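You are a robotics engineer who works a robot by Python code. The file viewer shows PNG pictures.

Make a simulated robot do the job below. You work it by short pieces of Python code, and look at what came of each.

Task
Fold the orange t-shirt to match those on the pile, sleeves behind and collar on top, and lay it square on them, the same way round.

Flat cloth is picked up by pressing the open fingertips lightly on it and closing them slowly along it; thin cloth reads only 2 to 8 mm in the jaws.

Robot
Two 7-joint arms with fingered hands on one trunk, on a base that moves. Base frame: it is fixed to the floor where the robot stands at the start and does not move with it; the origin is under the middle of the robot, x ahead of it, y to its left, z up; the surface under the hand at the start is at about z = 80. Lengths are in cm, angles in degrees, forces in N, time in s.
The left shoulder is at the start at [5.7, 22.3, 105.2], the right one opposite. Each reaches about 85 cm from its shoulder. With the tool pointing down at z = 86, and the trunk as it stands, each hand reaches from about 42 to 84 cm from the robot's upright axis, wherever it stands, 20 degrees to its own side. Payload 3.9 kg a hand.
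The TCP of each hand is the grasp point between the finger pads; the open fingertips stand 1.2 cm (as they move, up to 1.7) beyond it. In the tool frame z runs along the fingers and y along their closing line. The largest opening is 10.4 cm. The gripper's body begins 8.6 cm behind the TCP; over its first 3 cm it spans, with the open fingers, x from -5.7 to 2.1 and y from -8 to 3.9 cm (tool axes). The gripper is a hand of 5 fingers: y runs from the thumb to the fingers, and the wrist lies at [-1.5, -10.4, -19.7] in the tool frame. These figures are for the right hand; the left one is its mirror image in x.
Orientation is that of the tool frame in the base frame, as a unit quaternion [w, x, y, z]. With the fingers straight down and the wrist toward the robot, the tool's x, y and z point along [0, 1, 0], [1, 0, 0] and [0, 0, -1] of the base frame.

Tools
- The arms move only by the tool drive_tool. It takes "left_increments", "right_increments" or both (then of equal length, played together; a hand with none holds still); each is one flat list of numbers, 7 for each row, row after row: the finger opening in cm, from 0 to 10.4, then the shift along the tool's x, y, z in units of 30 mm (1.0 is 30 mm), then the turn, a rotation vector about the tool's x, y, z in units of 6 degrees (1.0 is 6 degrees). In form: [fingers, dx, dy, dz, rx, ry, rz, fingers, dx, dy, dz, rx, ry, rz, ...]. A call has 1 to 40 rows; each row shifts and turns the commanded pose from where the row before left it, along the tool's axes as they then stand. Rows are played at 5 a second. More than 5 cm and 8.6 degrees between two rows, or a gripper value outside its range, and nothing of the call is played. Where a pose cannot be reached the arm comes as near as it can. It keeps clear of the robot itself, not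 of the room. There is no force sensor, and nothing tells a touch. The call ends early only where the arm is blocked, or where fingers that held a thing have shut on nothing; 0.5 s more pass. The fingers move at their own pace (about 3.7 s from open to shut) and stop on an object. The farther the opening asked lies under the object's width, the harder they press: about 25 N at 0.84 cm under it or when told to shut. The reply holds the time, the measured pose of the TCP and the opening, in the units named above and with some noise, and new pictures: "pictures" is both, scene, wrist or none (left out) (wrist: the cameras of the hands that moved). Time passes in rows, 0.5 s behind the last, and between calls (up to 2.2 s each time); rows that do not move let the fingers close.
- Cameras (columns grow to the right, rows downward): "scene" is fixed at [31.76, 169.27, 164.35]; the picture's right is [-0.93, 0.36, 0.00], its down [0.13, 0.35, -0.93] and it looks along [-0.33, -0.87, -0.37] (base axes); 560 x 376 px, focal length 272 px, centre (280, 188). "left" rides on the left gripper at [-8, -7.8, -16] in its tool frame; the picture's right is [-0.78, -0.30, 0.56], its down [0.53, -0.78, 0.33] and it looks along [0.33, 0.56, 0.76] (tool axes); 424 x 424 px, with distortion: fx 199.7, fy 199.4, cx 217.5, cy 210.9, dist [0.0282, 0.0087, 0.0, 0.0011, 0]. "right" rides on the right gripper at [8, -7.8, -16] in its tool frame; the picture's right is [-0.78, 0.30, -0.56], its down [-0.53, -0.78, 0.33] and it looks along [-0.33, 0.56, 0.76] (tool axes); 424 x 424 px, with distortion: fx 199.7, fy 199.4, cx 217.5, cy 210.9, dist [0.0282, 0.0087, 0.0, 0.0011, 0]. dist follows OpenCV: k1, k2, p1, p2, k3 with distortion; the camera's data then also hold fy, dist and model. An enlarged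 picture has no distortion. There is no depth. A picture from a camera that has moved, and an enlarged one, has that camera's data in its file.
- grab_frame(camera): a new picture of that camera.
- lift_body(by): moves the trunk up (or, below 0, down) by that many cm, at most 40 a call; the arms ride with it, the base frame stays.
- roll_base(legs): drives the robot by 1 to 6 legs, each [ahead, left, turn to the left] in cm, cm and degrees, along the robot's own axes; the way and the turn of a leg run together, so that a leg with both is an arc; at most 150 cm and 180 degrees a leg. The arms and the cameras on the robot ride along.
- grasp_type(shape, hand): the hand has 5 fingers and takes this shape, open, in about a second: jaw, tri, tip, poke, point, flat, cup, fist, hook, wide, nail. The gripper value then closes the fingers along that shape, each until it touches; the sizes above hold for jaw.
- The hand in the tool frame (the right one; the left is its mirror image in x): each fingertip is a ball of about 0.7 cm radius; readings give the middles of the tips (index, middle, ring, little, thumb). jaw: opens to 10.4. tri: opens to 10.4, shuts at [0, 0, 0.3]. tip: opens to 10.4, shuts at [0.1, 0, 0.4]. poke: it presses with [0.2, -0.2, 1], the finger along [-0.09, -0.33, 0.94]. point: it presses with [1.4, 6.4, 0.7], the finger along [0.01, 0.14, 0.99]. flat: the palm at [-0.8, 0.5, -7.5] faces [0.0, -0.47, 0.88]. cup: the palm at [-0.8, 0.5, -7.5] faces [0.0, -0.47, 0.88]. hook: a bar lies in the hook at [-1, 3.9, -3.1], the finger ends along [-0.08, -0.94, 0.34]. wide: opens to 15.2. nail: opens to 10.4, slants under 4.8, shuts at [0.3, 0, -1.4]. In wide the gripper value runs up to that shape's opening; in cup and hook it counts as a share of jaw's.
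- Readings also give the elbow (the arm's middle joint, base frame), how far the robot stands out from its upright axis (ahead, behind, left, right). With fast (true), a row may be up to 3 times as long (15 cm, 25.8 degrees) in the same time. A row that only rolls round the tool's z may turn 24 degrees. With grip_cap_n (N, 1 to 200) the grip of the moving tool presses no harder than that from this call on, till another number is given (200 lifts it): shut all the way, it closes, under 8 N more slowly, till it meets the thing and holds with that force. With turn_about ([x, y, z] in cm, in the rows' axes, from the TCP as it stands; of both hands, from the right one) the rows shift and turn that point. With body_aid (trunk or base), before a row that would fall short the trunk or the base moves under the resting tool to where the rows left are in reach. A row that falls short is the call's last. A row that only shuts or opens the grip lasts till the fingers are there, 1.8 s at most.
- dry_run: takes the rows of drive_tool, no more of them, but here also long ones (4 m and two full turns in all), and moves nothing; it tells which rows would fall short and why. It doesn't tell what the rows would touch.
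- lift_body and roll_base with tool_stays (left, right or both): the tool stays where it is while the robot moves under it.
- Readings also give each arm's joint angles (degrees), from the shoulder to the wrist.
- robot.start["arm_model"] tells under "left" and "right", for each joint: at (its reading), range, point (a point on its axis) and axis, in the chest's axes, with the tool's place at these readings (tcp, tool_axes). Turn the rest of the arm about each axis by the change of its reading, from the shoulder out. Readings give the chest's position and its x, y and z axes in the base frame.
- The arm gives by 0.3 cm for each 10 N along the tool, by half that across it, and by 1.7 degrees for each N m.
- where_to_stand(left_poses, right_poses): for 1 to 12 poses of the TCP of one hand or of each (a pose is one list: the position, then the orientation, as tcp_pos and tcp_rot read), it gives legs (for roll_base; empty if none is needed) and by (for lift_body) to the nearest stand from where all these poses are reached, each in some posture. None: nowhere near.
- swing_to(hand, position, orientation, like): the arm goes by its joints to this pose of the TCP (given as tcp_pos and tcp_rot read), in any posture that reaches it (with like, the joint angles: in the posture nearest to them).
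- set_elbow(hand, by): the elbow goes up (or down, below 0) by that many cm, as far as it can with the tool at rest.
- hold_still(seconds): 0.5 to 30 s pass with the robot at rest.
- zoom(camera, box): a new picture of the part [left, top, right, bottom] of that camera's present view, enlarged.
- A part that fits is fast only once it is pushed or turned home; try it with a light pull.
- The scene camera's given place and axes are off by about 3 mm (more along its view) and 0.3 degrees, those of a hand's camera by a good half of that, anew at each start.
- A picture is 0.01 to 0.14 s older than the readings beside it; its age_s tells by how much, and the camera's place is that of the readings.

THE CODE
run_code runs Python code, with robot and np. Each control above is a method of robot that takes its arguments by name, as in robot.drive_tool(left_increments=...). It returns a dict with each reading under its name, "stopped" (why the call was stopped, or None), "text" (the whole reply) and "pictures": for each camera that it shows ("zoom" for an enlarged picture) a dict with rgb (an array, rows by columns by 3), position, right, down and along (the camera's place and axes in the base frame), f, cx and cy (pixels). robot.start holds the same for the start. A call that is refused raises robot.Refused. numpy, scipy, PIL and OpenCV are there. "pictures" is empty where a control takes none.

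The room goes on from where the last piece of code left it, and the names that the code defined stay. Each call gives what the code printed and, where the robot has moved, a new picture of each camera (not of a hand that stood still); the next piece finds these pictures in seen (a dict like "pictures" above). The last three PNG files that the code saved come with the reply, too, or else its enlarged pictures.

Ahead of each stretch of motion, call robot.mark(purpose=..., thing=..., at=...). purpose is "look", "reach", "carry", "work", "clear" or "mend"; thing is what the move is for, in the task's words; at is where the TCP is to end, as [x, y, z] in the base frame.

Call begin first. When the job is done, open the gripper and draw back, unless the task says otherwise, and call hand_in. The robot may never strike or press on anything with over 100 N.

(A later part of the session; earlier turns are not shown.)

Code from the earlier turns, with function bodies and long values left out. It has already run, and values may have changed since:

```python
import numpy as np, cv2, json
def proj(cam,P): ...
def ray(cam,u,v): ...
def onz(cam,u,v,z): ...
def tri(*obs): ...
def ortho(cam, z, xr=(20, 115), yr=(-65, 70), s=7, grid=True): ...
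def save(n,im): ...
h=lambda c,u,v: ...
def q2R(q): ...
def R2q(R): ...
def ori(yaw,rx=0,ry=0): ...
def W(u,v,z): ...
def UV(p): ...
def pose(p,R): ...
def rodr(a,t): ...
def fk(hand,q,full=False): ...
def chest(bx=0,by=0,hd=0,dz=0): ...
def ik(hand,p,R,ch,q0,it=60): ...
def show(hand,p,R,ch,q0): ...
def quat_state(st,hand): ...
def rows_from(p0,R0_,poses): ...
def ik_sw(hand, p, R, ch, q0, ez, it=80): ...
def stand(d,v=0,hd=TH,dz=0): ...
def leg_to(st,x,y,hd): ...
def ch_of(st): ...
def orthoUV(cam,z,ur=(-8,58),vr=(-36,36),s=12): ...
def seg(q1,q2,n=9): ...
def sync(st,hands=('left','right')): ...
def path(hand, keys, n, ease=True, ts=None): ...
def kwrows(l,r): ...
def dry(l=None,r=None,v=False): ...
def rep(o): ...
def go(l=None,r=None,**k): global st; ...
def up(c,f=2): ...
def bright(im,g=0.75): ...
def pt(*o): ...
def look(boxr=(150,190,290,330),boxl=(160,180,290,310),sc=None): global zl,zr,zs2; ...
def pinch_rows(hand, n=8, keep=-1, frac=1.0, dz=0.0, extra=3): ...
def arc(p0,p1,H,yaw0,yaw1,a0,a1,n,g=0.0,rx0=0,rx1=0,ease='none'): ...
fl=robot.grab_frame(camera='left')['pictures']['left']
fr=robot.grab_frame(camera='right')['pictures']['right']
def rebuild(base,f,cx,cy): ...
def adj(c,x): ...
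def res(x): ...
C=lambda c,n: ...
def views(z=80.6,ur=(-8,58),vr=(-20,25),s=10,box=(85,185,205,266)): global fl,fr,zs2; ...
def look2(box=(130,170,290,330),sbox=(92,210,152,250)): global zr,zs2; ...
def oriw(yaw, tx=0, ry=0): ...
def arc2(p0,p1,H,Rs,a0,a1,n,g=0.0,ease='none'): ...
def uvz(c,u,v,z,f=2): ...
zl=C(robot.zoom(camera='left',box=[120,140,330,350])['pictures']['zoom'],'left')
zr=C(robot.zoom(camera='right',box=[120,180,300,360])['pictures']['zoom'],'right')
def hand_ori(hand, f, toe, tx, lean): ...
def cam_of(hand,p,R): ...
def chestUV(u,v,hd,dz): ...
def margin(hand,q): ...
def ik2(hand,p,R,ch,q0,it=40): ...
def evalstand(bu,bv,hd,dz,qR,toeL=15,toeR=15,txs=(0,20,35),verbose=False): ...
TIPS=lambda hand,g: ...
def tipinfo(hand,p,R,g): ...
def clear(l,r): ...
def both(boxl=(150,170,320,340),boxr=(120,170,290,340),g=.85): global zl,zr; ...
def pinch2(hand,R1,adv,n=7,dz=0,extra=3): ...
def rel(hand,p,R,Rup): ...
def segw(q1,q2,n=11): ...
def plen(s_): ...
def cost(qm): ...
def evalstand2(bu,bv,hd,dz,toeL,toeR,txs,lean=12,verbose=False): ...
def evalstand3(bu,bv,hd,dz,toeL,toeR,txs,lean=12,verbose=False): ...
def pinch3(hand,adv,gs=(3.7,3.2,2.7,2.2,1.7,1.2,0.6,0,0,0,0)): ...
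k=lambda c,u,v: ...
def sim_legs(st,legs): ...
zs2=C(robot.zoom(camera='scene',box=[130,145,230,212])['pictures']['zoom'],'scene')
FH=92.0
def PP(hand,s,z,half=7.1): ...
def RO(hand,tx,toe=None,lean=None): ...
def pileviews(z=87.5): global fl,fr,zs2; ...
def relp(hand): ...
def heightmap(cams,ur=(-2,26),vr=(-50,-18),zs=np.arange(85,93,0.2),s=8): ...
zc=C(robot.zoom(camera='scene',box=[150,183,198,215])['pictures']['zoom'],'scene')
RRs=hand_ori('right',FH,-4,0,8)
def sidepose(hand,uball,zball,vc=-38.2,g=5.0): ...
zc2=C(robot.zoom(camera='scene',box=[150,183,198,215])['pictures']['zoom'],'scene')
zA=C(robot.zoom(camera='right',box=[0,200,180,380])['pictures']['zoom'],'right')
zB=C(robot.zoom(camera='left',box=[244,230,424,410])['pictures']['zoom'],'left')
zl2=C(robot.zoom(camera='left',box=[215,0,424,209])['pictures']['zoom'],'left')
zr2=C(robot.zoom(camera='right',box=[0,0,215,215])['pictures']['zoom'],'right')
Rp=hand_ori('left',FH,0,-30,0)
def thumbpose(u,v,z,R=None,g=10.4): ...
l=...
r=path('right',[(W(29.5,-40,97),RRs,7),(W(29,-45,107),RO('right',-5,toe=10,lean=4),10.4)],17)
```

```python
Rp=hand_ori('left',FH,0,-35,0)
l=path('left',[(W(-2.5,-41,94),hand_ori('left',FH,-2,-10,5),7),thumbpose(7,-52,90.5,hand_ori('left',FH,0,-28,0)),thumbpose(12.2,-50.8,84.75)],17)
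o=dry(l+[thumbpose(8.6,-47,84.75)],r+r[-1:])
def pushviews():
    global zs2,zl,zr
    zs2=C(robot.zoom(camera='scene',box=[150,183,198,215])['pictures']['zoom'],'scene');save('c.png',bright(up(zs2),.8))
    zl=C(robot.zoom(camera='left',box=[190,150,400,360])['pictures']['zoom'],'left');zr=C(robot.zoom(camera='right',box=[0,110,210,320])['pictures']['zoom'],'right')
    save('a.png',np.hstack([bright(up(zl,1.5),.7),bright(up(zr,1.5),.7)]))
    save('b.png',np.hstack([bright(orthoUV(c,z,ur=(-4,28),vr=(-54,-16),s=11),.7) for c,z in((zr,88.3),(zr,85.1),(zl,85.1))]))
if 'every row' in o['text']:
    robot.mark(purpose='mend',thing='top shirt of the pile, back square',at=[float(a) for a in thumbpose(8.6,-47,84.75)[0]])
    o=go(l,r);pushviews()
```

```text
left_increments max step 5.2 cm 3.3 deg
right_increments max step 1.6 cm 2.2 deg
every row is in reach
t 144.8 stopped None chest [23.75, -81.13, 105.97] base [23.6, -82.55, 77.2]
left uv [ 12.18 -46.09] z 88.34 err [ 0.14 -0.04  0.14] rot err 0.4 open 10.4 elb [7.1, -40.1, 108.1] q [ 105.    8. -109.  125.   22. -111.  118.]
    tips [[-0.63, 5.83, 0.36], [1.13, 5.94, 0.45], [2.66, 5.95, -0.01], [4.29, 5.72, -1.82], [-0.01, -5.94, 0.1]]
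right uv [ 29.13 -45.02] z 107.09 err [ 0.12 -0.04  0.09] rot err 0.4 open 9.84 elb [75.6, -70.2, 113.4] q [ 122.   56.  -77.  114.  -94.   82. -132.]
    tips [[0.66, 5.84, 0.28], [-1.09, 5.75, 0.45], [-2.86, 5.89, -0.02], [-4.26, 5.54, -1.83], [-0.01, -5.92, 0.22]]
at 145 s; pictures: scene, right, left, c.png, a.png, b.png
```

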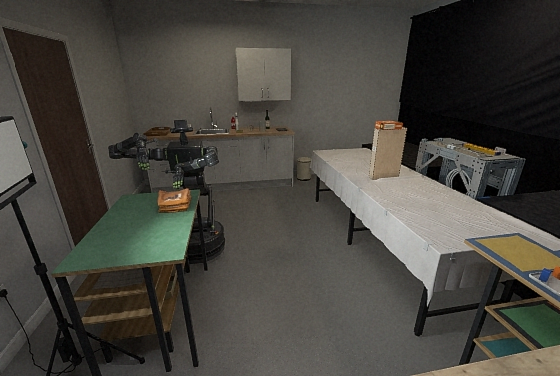

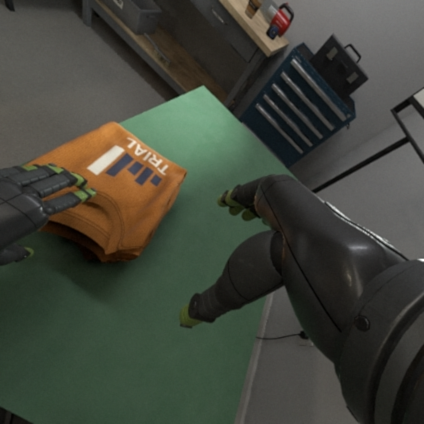

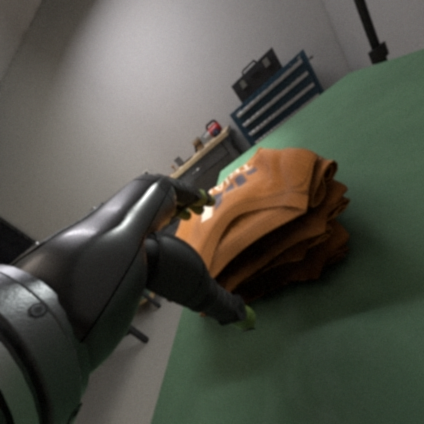

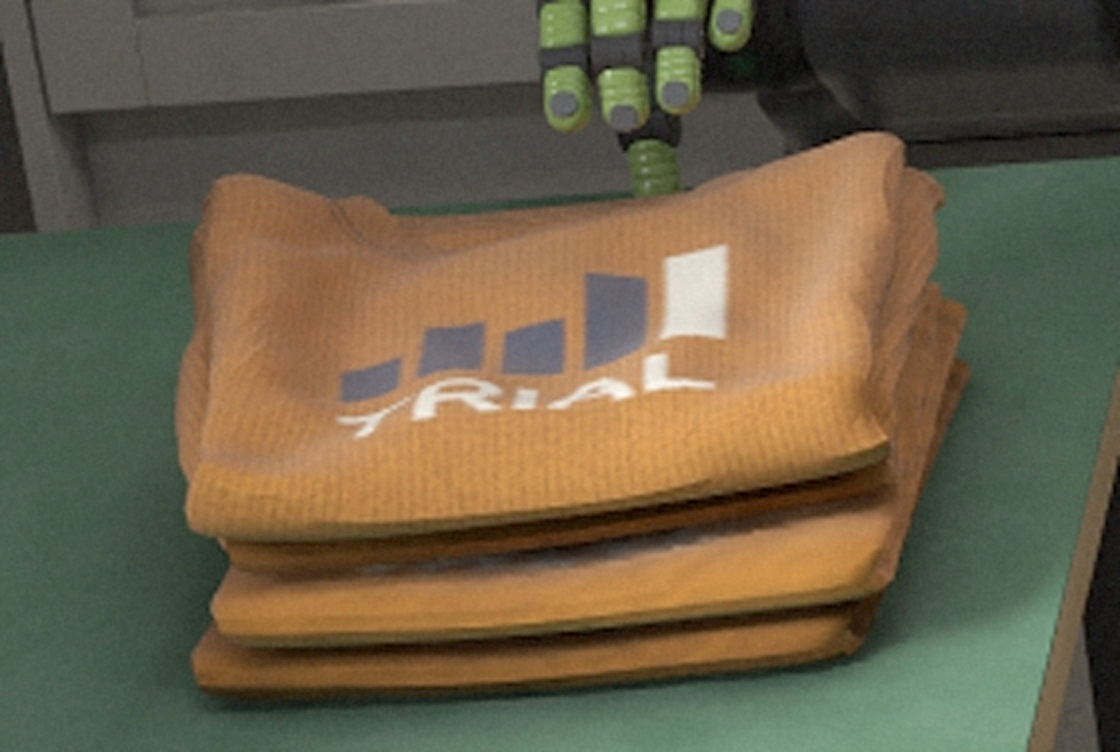

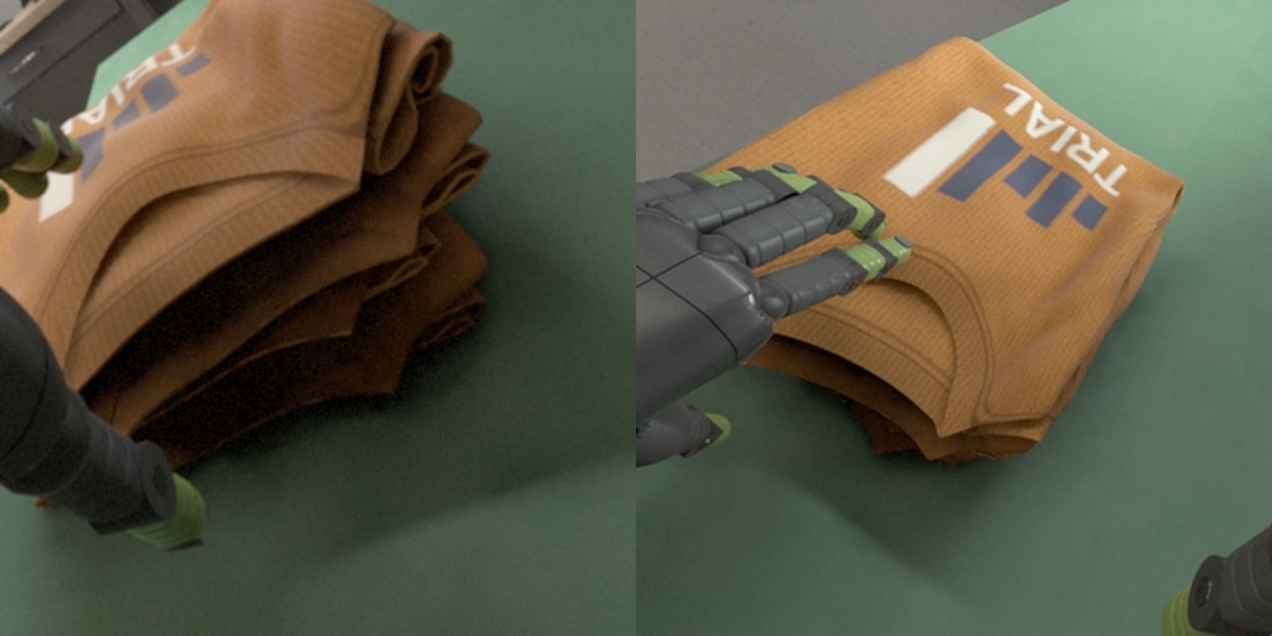

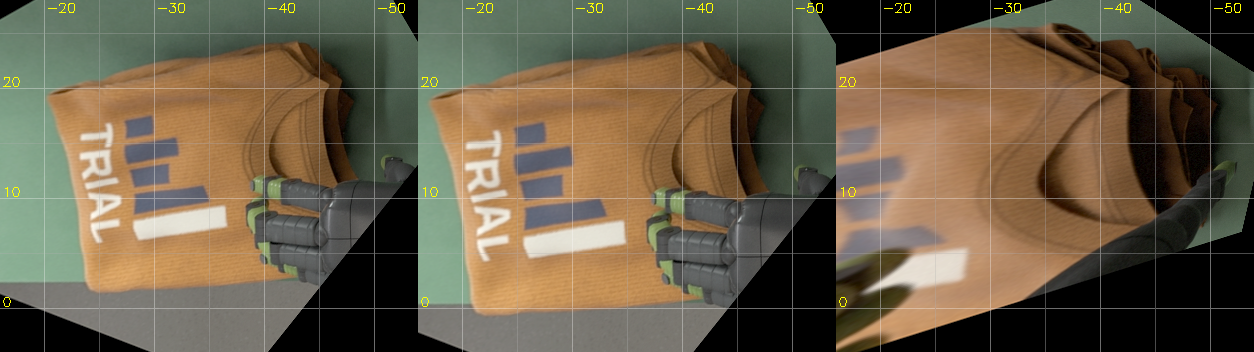

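```python
l=path('left',[thumbpose(11.7,-48.9,84.75),thumbpose(9.9,-47.7,84.75)],9)
o=go(l=l);pushviews()
```

```text
t 146.9 stopped None chest [23.72, -81.12, 105.97] base [23.6, -82.55, 77.2]
left uv [  9.83 -42.96] z 88.32 err [ 0.09 -0.    0.12] rot err 0.4 open 10.25 elb [3.6, -39.9, 108.4] q [ 106.   14. -110.  124.   20. -104.  116.]
    tips [[-0.63, 5.83, 0.36], [1.13, 5.94, 0.45], [2.66, 5.95, -0.01], [4.29, 5.72, -1.82], [0.05, -5.91, 0.26]]
right uv [ 29.1  -45.01] z 107.10 err [ 0.1  -0.03  0.1 ] rot err 0.5 open 9.84 elb [75.6, -70.2, 113.4] q [ 122.   56.  -77.  114.  -94.   82. -132.]
    tips [[0.66, 5.84, 0.28], [-1.09, 5.75, 0.45], [-2.86, 5.89, -0.02], [-4.26, 5.54, -1.83], [-0.01, -5.92, 0.22]]
at 147 s; pictures: scene, left, c.png, a.png, b.png
```

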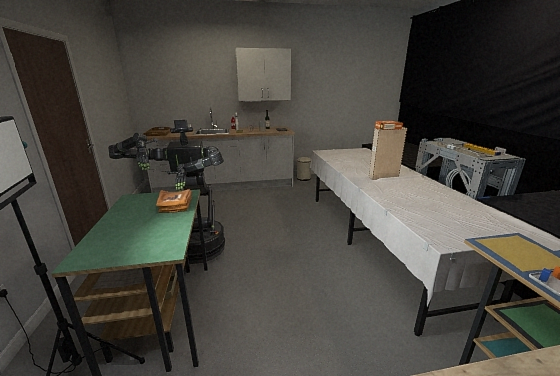

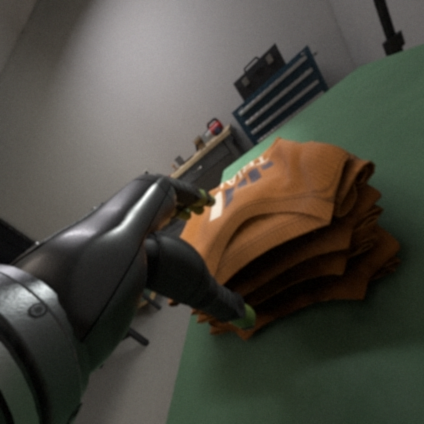

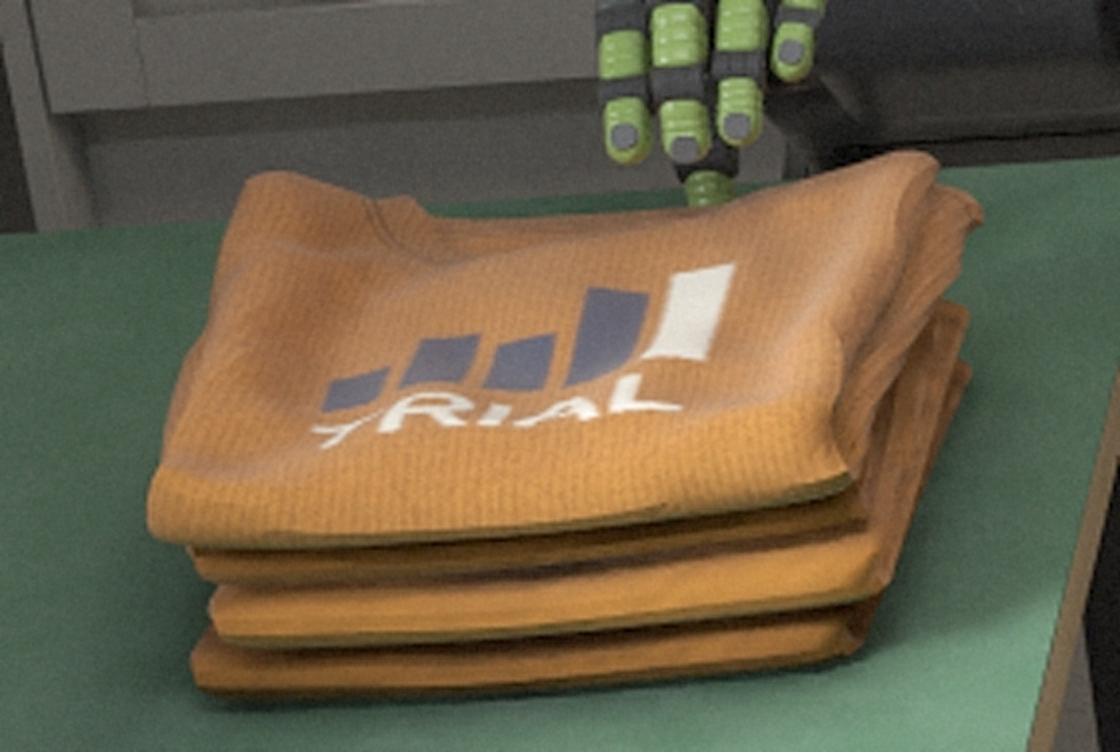

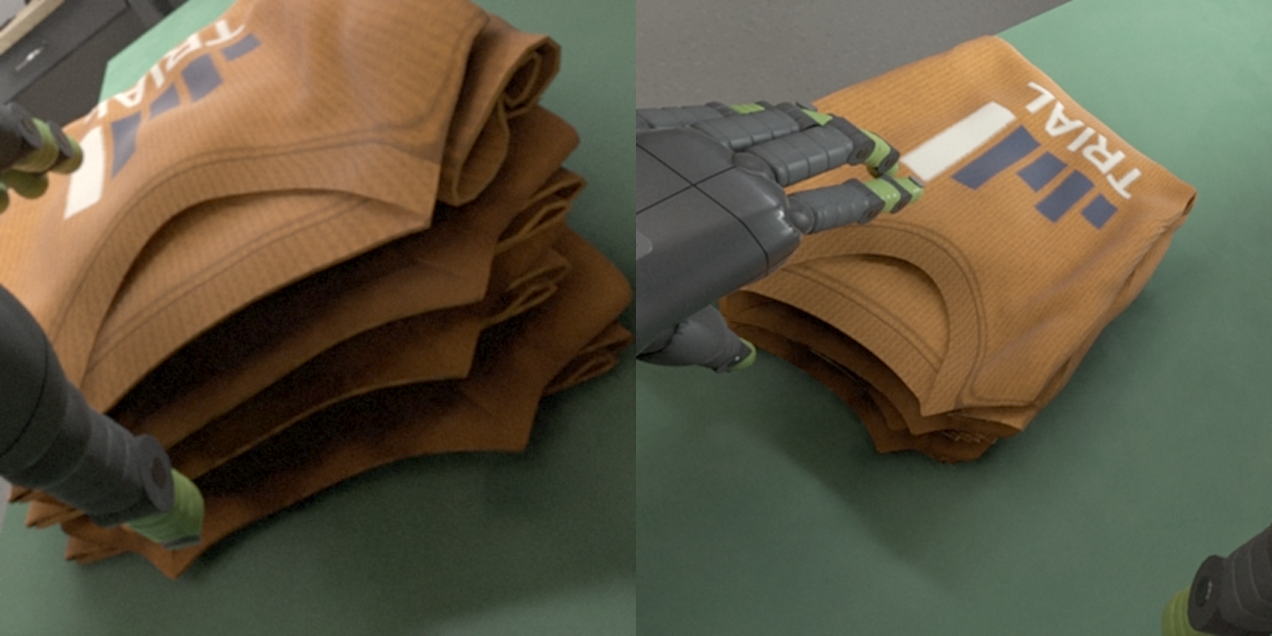

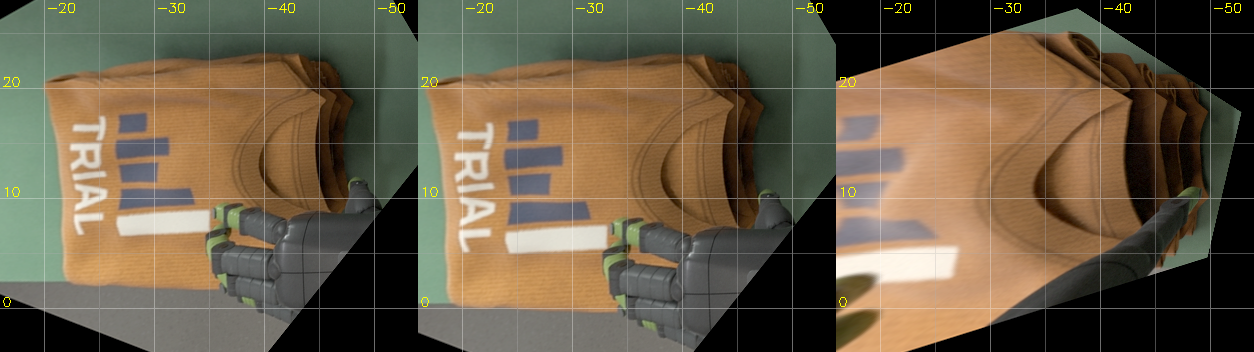

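```python
l=path('left',[thumbpose(8.7,-47.35,84.75)],4)
o=go(l=l)
robot.mark(purpose='clear',thing='folded orange t-shirt on the pile',at=[float(a) for a in PP('left',-23,107,half=15)])
l=path('left',[thumbpose(8.7,-50,85.3),thumbpose(6,-52.5,93,hand_ori('left',FH,4,-25,2)),(PP('left',-23,107,half=15),RO('left',-5,toe=15,lean=4),10.4)],15)
o=dry(l)
if 'every row' in o['text']:
    o=go(l=l);pileviews(z=88.2);both(boxl=(200,110,424,334),boxr=(0,110,224,334),g=.75)
```

```text
t 148.0 stopped None chest [23.72, -81.06, 105.84] base [23.6, -82.55, 77.2]
left uv [  8.61 -42.65] z 88.31 err [ 0.07 -0.03  0.11] rot err 0.4 open 9.84 elb [2.4, -39.9, 108.9] q [ 107.   16. -111.  125.   20. -103.  116.]
    tips [[-0.63, 5.83, 0.36], [1.13, 5.94, 0.45], [2.66, 5.95, -0.01], [4.29, 5.72, -1.82], [0.05, -5.91, 0.26]]
right uv [ 29.09 -45.02] z 107.11 err [ 0.09 -0.03  0.11] rot err 0.4 open 9.84 elb [75.61, -70.11, 113.3] q [ 122.   56.  -77.  113.  -94.   82. -132.]
    tips [[0.66, 5.84, 0.28], [-1.09, 5.75, 0.45], [-2.86, 5.89, -0.02], [-4.26, 5.54, -1.83], [-0.01, -5.92, 0.22]]
left_increments max step 2.4 cm 3.5 deg
every row is in reach
t 152.3 stopped None chest [23.65, -81.03, 105.75] base [23.6, -82.55, 77.2]
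left uv [ -1.9  -45.51] z 107.08 err [ 0.09 -0.02  0.08] rot err 0.2 open 9.88 elb [-13.9, -46.2, 115.8] q [124.  46. -78. 116.  83. -86.  62.]
    tips [[-0.63, 5.83, 0.36], [1.13, 5.94, 0.45], [2.66, 5.95, -0.01], [4.29, 5.72, -1.82], [-0.07, -5.98, 0.14]]
right uv [ 29.04 -45.02] z 107.11 err [ 0.04 -0.02  0.11] rot err 0.4 open 9.84 elb [75.6, -70.1, 113.2] q [ 122.   56.  -77.  113.  -94.   82. -132.]
    tips [[0.66, 5.84, 0.28], [-1.09, 5.75, 0.45], [-2.86, 5.89, -0.02], [-4.26, 5.54, -1.83], [-0.01, -5.92, 0.22]]
at 152 s; pictures: scene, left, c.png, b.png, a.png
```

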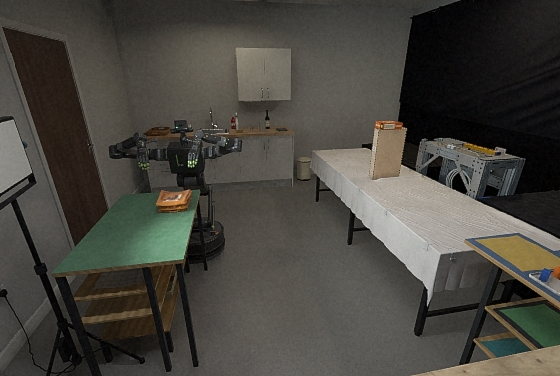

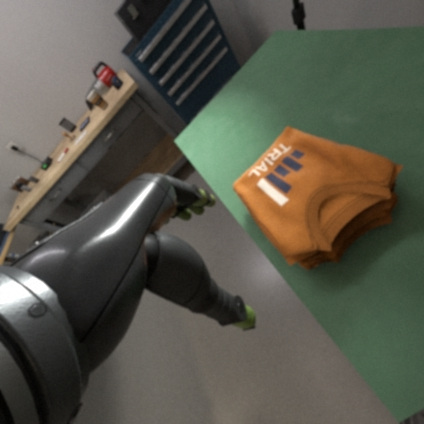

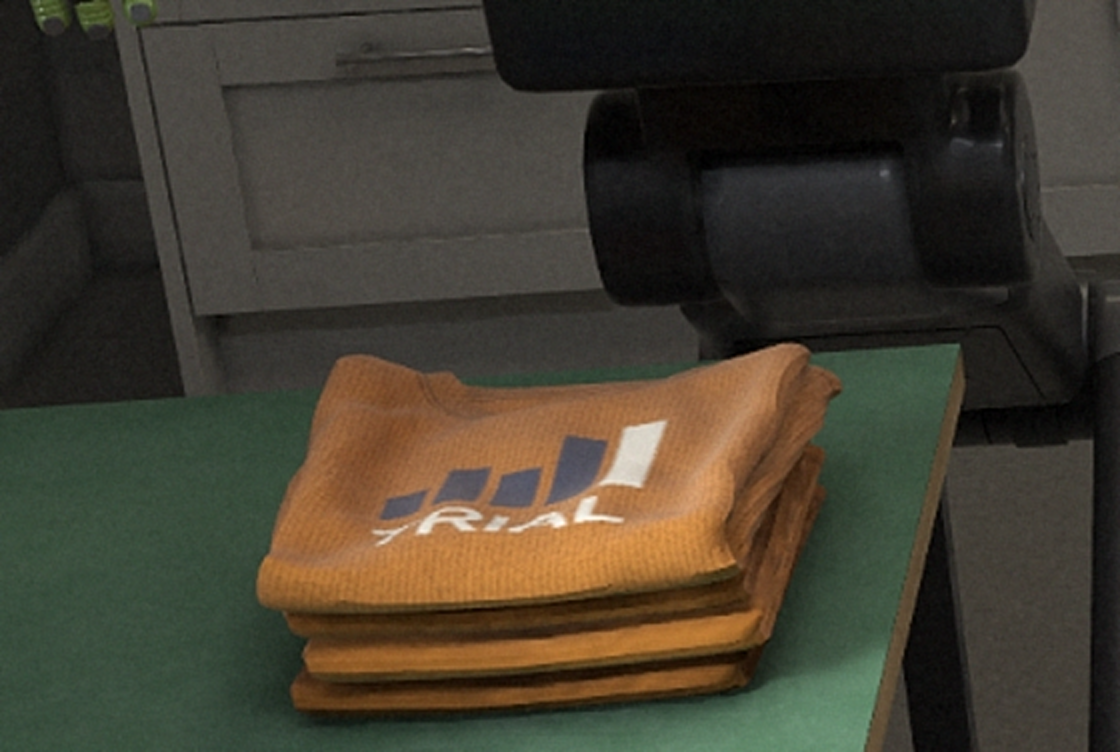

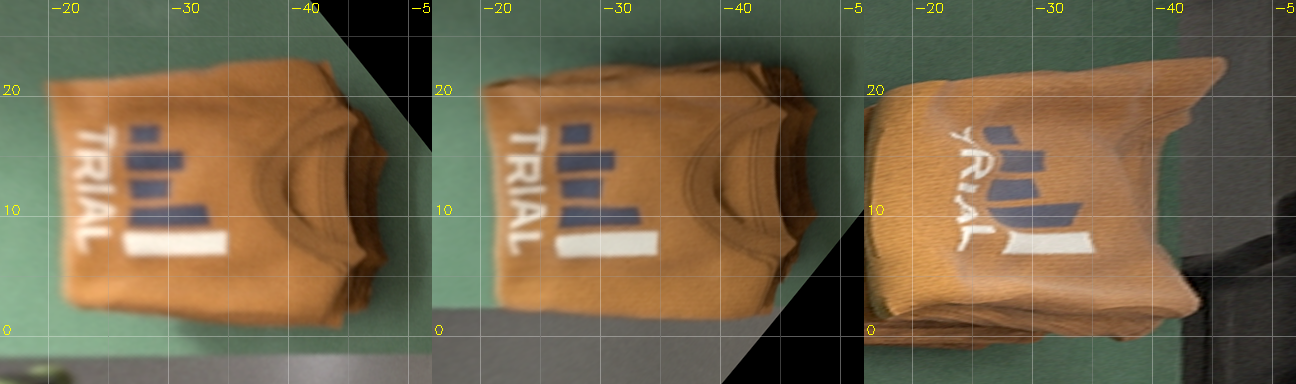

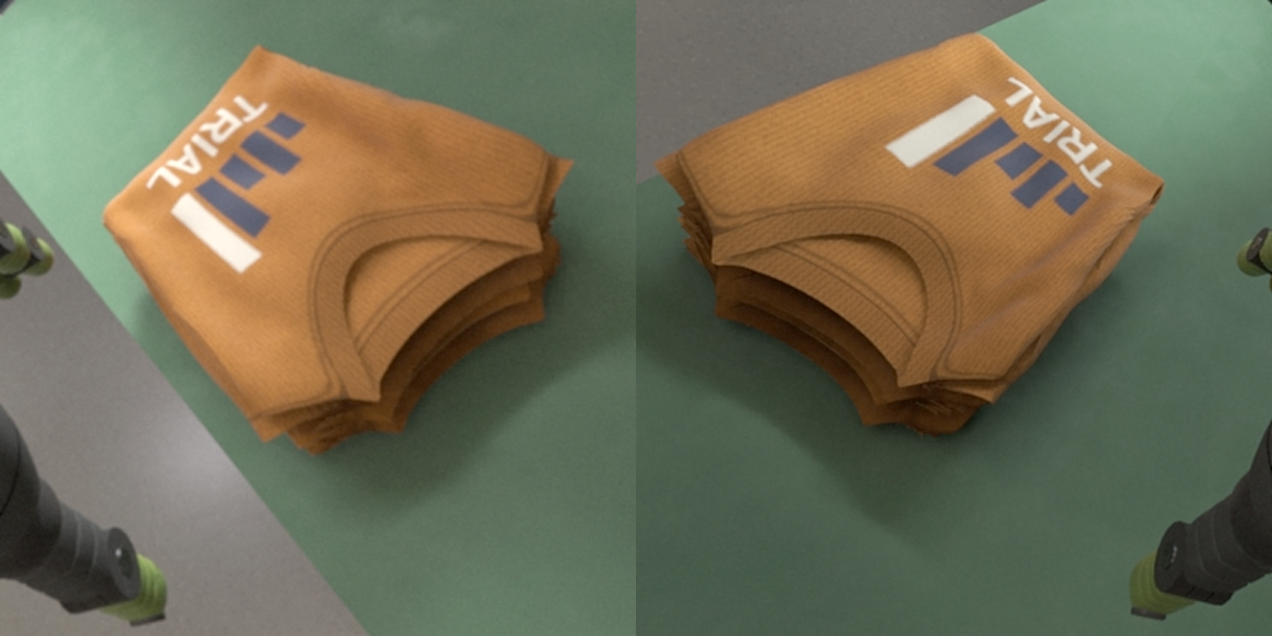

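```python
print('hem far');pt(k(zl,574,160),k(zr,356,404));print('hem near');pt(k(zl,265,443),k(zr,21,162))
print('collar tips');pt(k(zl,377,401),k(zr,77,264));pt(k(zl,541,253),k(zr,265,387))
print('shoulders');pt(k(zl,249,413),k(zr,45,153));pt(k(zl,549,160),k(zr,372,372))
print('fold corners');pt(k(zl,260,45),k(zr,527,181));pt(k(zl,105,218),k(zr,341,33))
Hm,Sm=heightmap([zl,zr])
for u in range(21,1,-3):
    print(u,' '.join('%5.1f'%Hm[int((26-u)*8),int((-18-v)*8)] if Sm[int((26-u)*8),int((-18-v)*8)]>0.5 else '    .' for v in range(-21,-46,-3)))
```

```text
hem far
uv [ 22.77 -43.47] z 88.65 [0.01, 0.01]
hem near
uv [  0.5  -43.56] z 86.10 [0.15, 0.15]
collar tips
uv [  6.92 -45.9 ] z 86.35 [0.04, 0.04]
uv [ 18.39 -45.4 ] z 87.08 [0.14, 0.14]
shoulders
uv [  1.05 -42.29] z 87.01 [0.24, 0.24]
uv [ 22.19 -42.14] z 88.92 [0.54, 0.54]
fold corners
uv [ 20.65 -21.36] z 89.43 [0.0, 0.0]
uv [  2.7  -22.24] z 88.48 [0.17, 0.17]
21  89.0  89.0  89.4  89.6     .  89.0  90.0  89.4     .
18  88.6  88.4  88.2  88.2  88.6     .  87.6  87.4     .
15  88.8  88.8  88.4  88.2  88.2  88.0  87.0  85.0  85.6
12  88.6  88.4  88.2  88.2  88.6  88.8  88.2  88.0  88.8
9  88.8  88.8  88.6  88.2  88.2  88.2  88.2  87.6  87.2
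6  88.4  88.6  88.4  88.4  88.4  88.2  88.0  87.8  86.6
3     .  89.2  89.2  89.2  88.8  89.2  89.0  87.2  92.4
at 152 s; pictures: none, as the robot has not moved
```

Request:
hand_in()

```text
Handed in.
```

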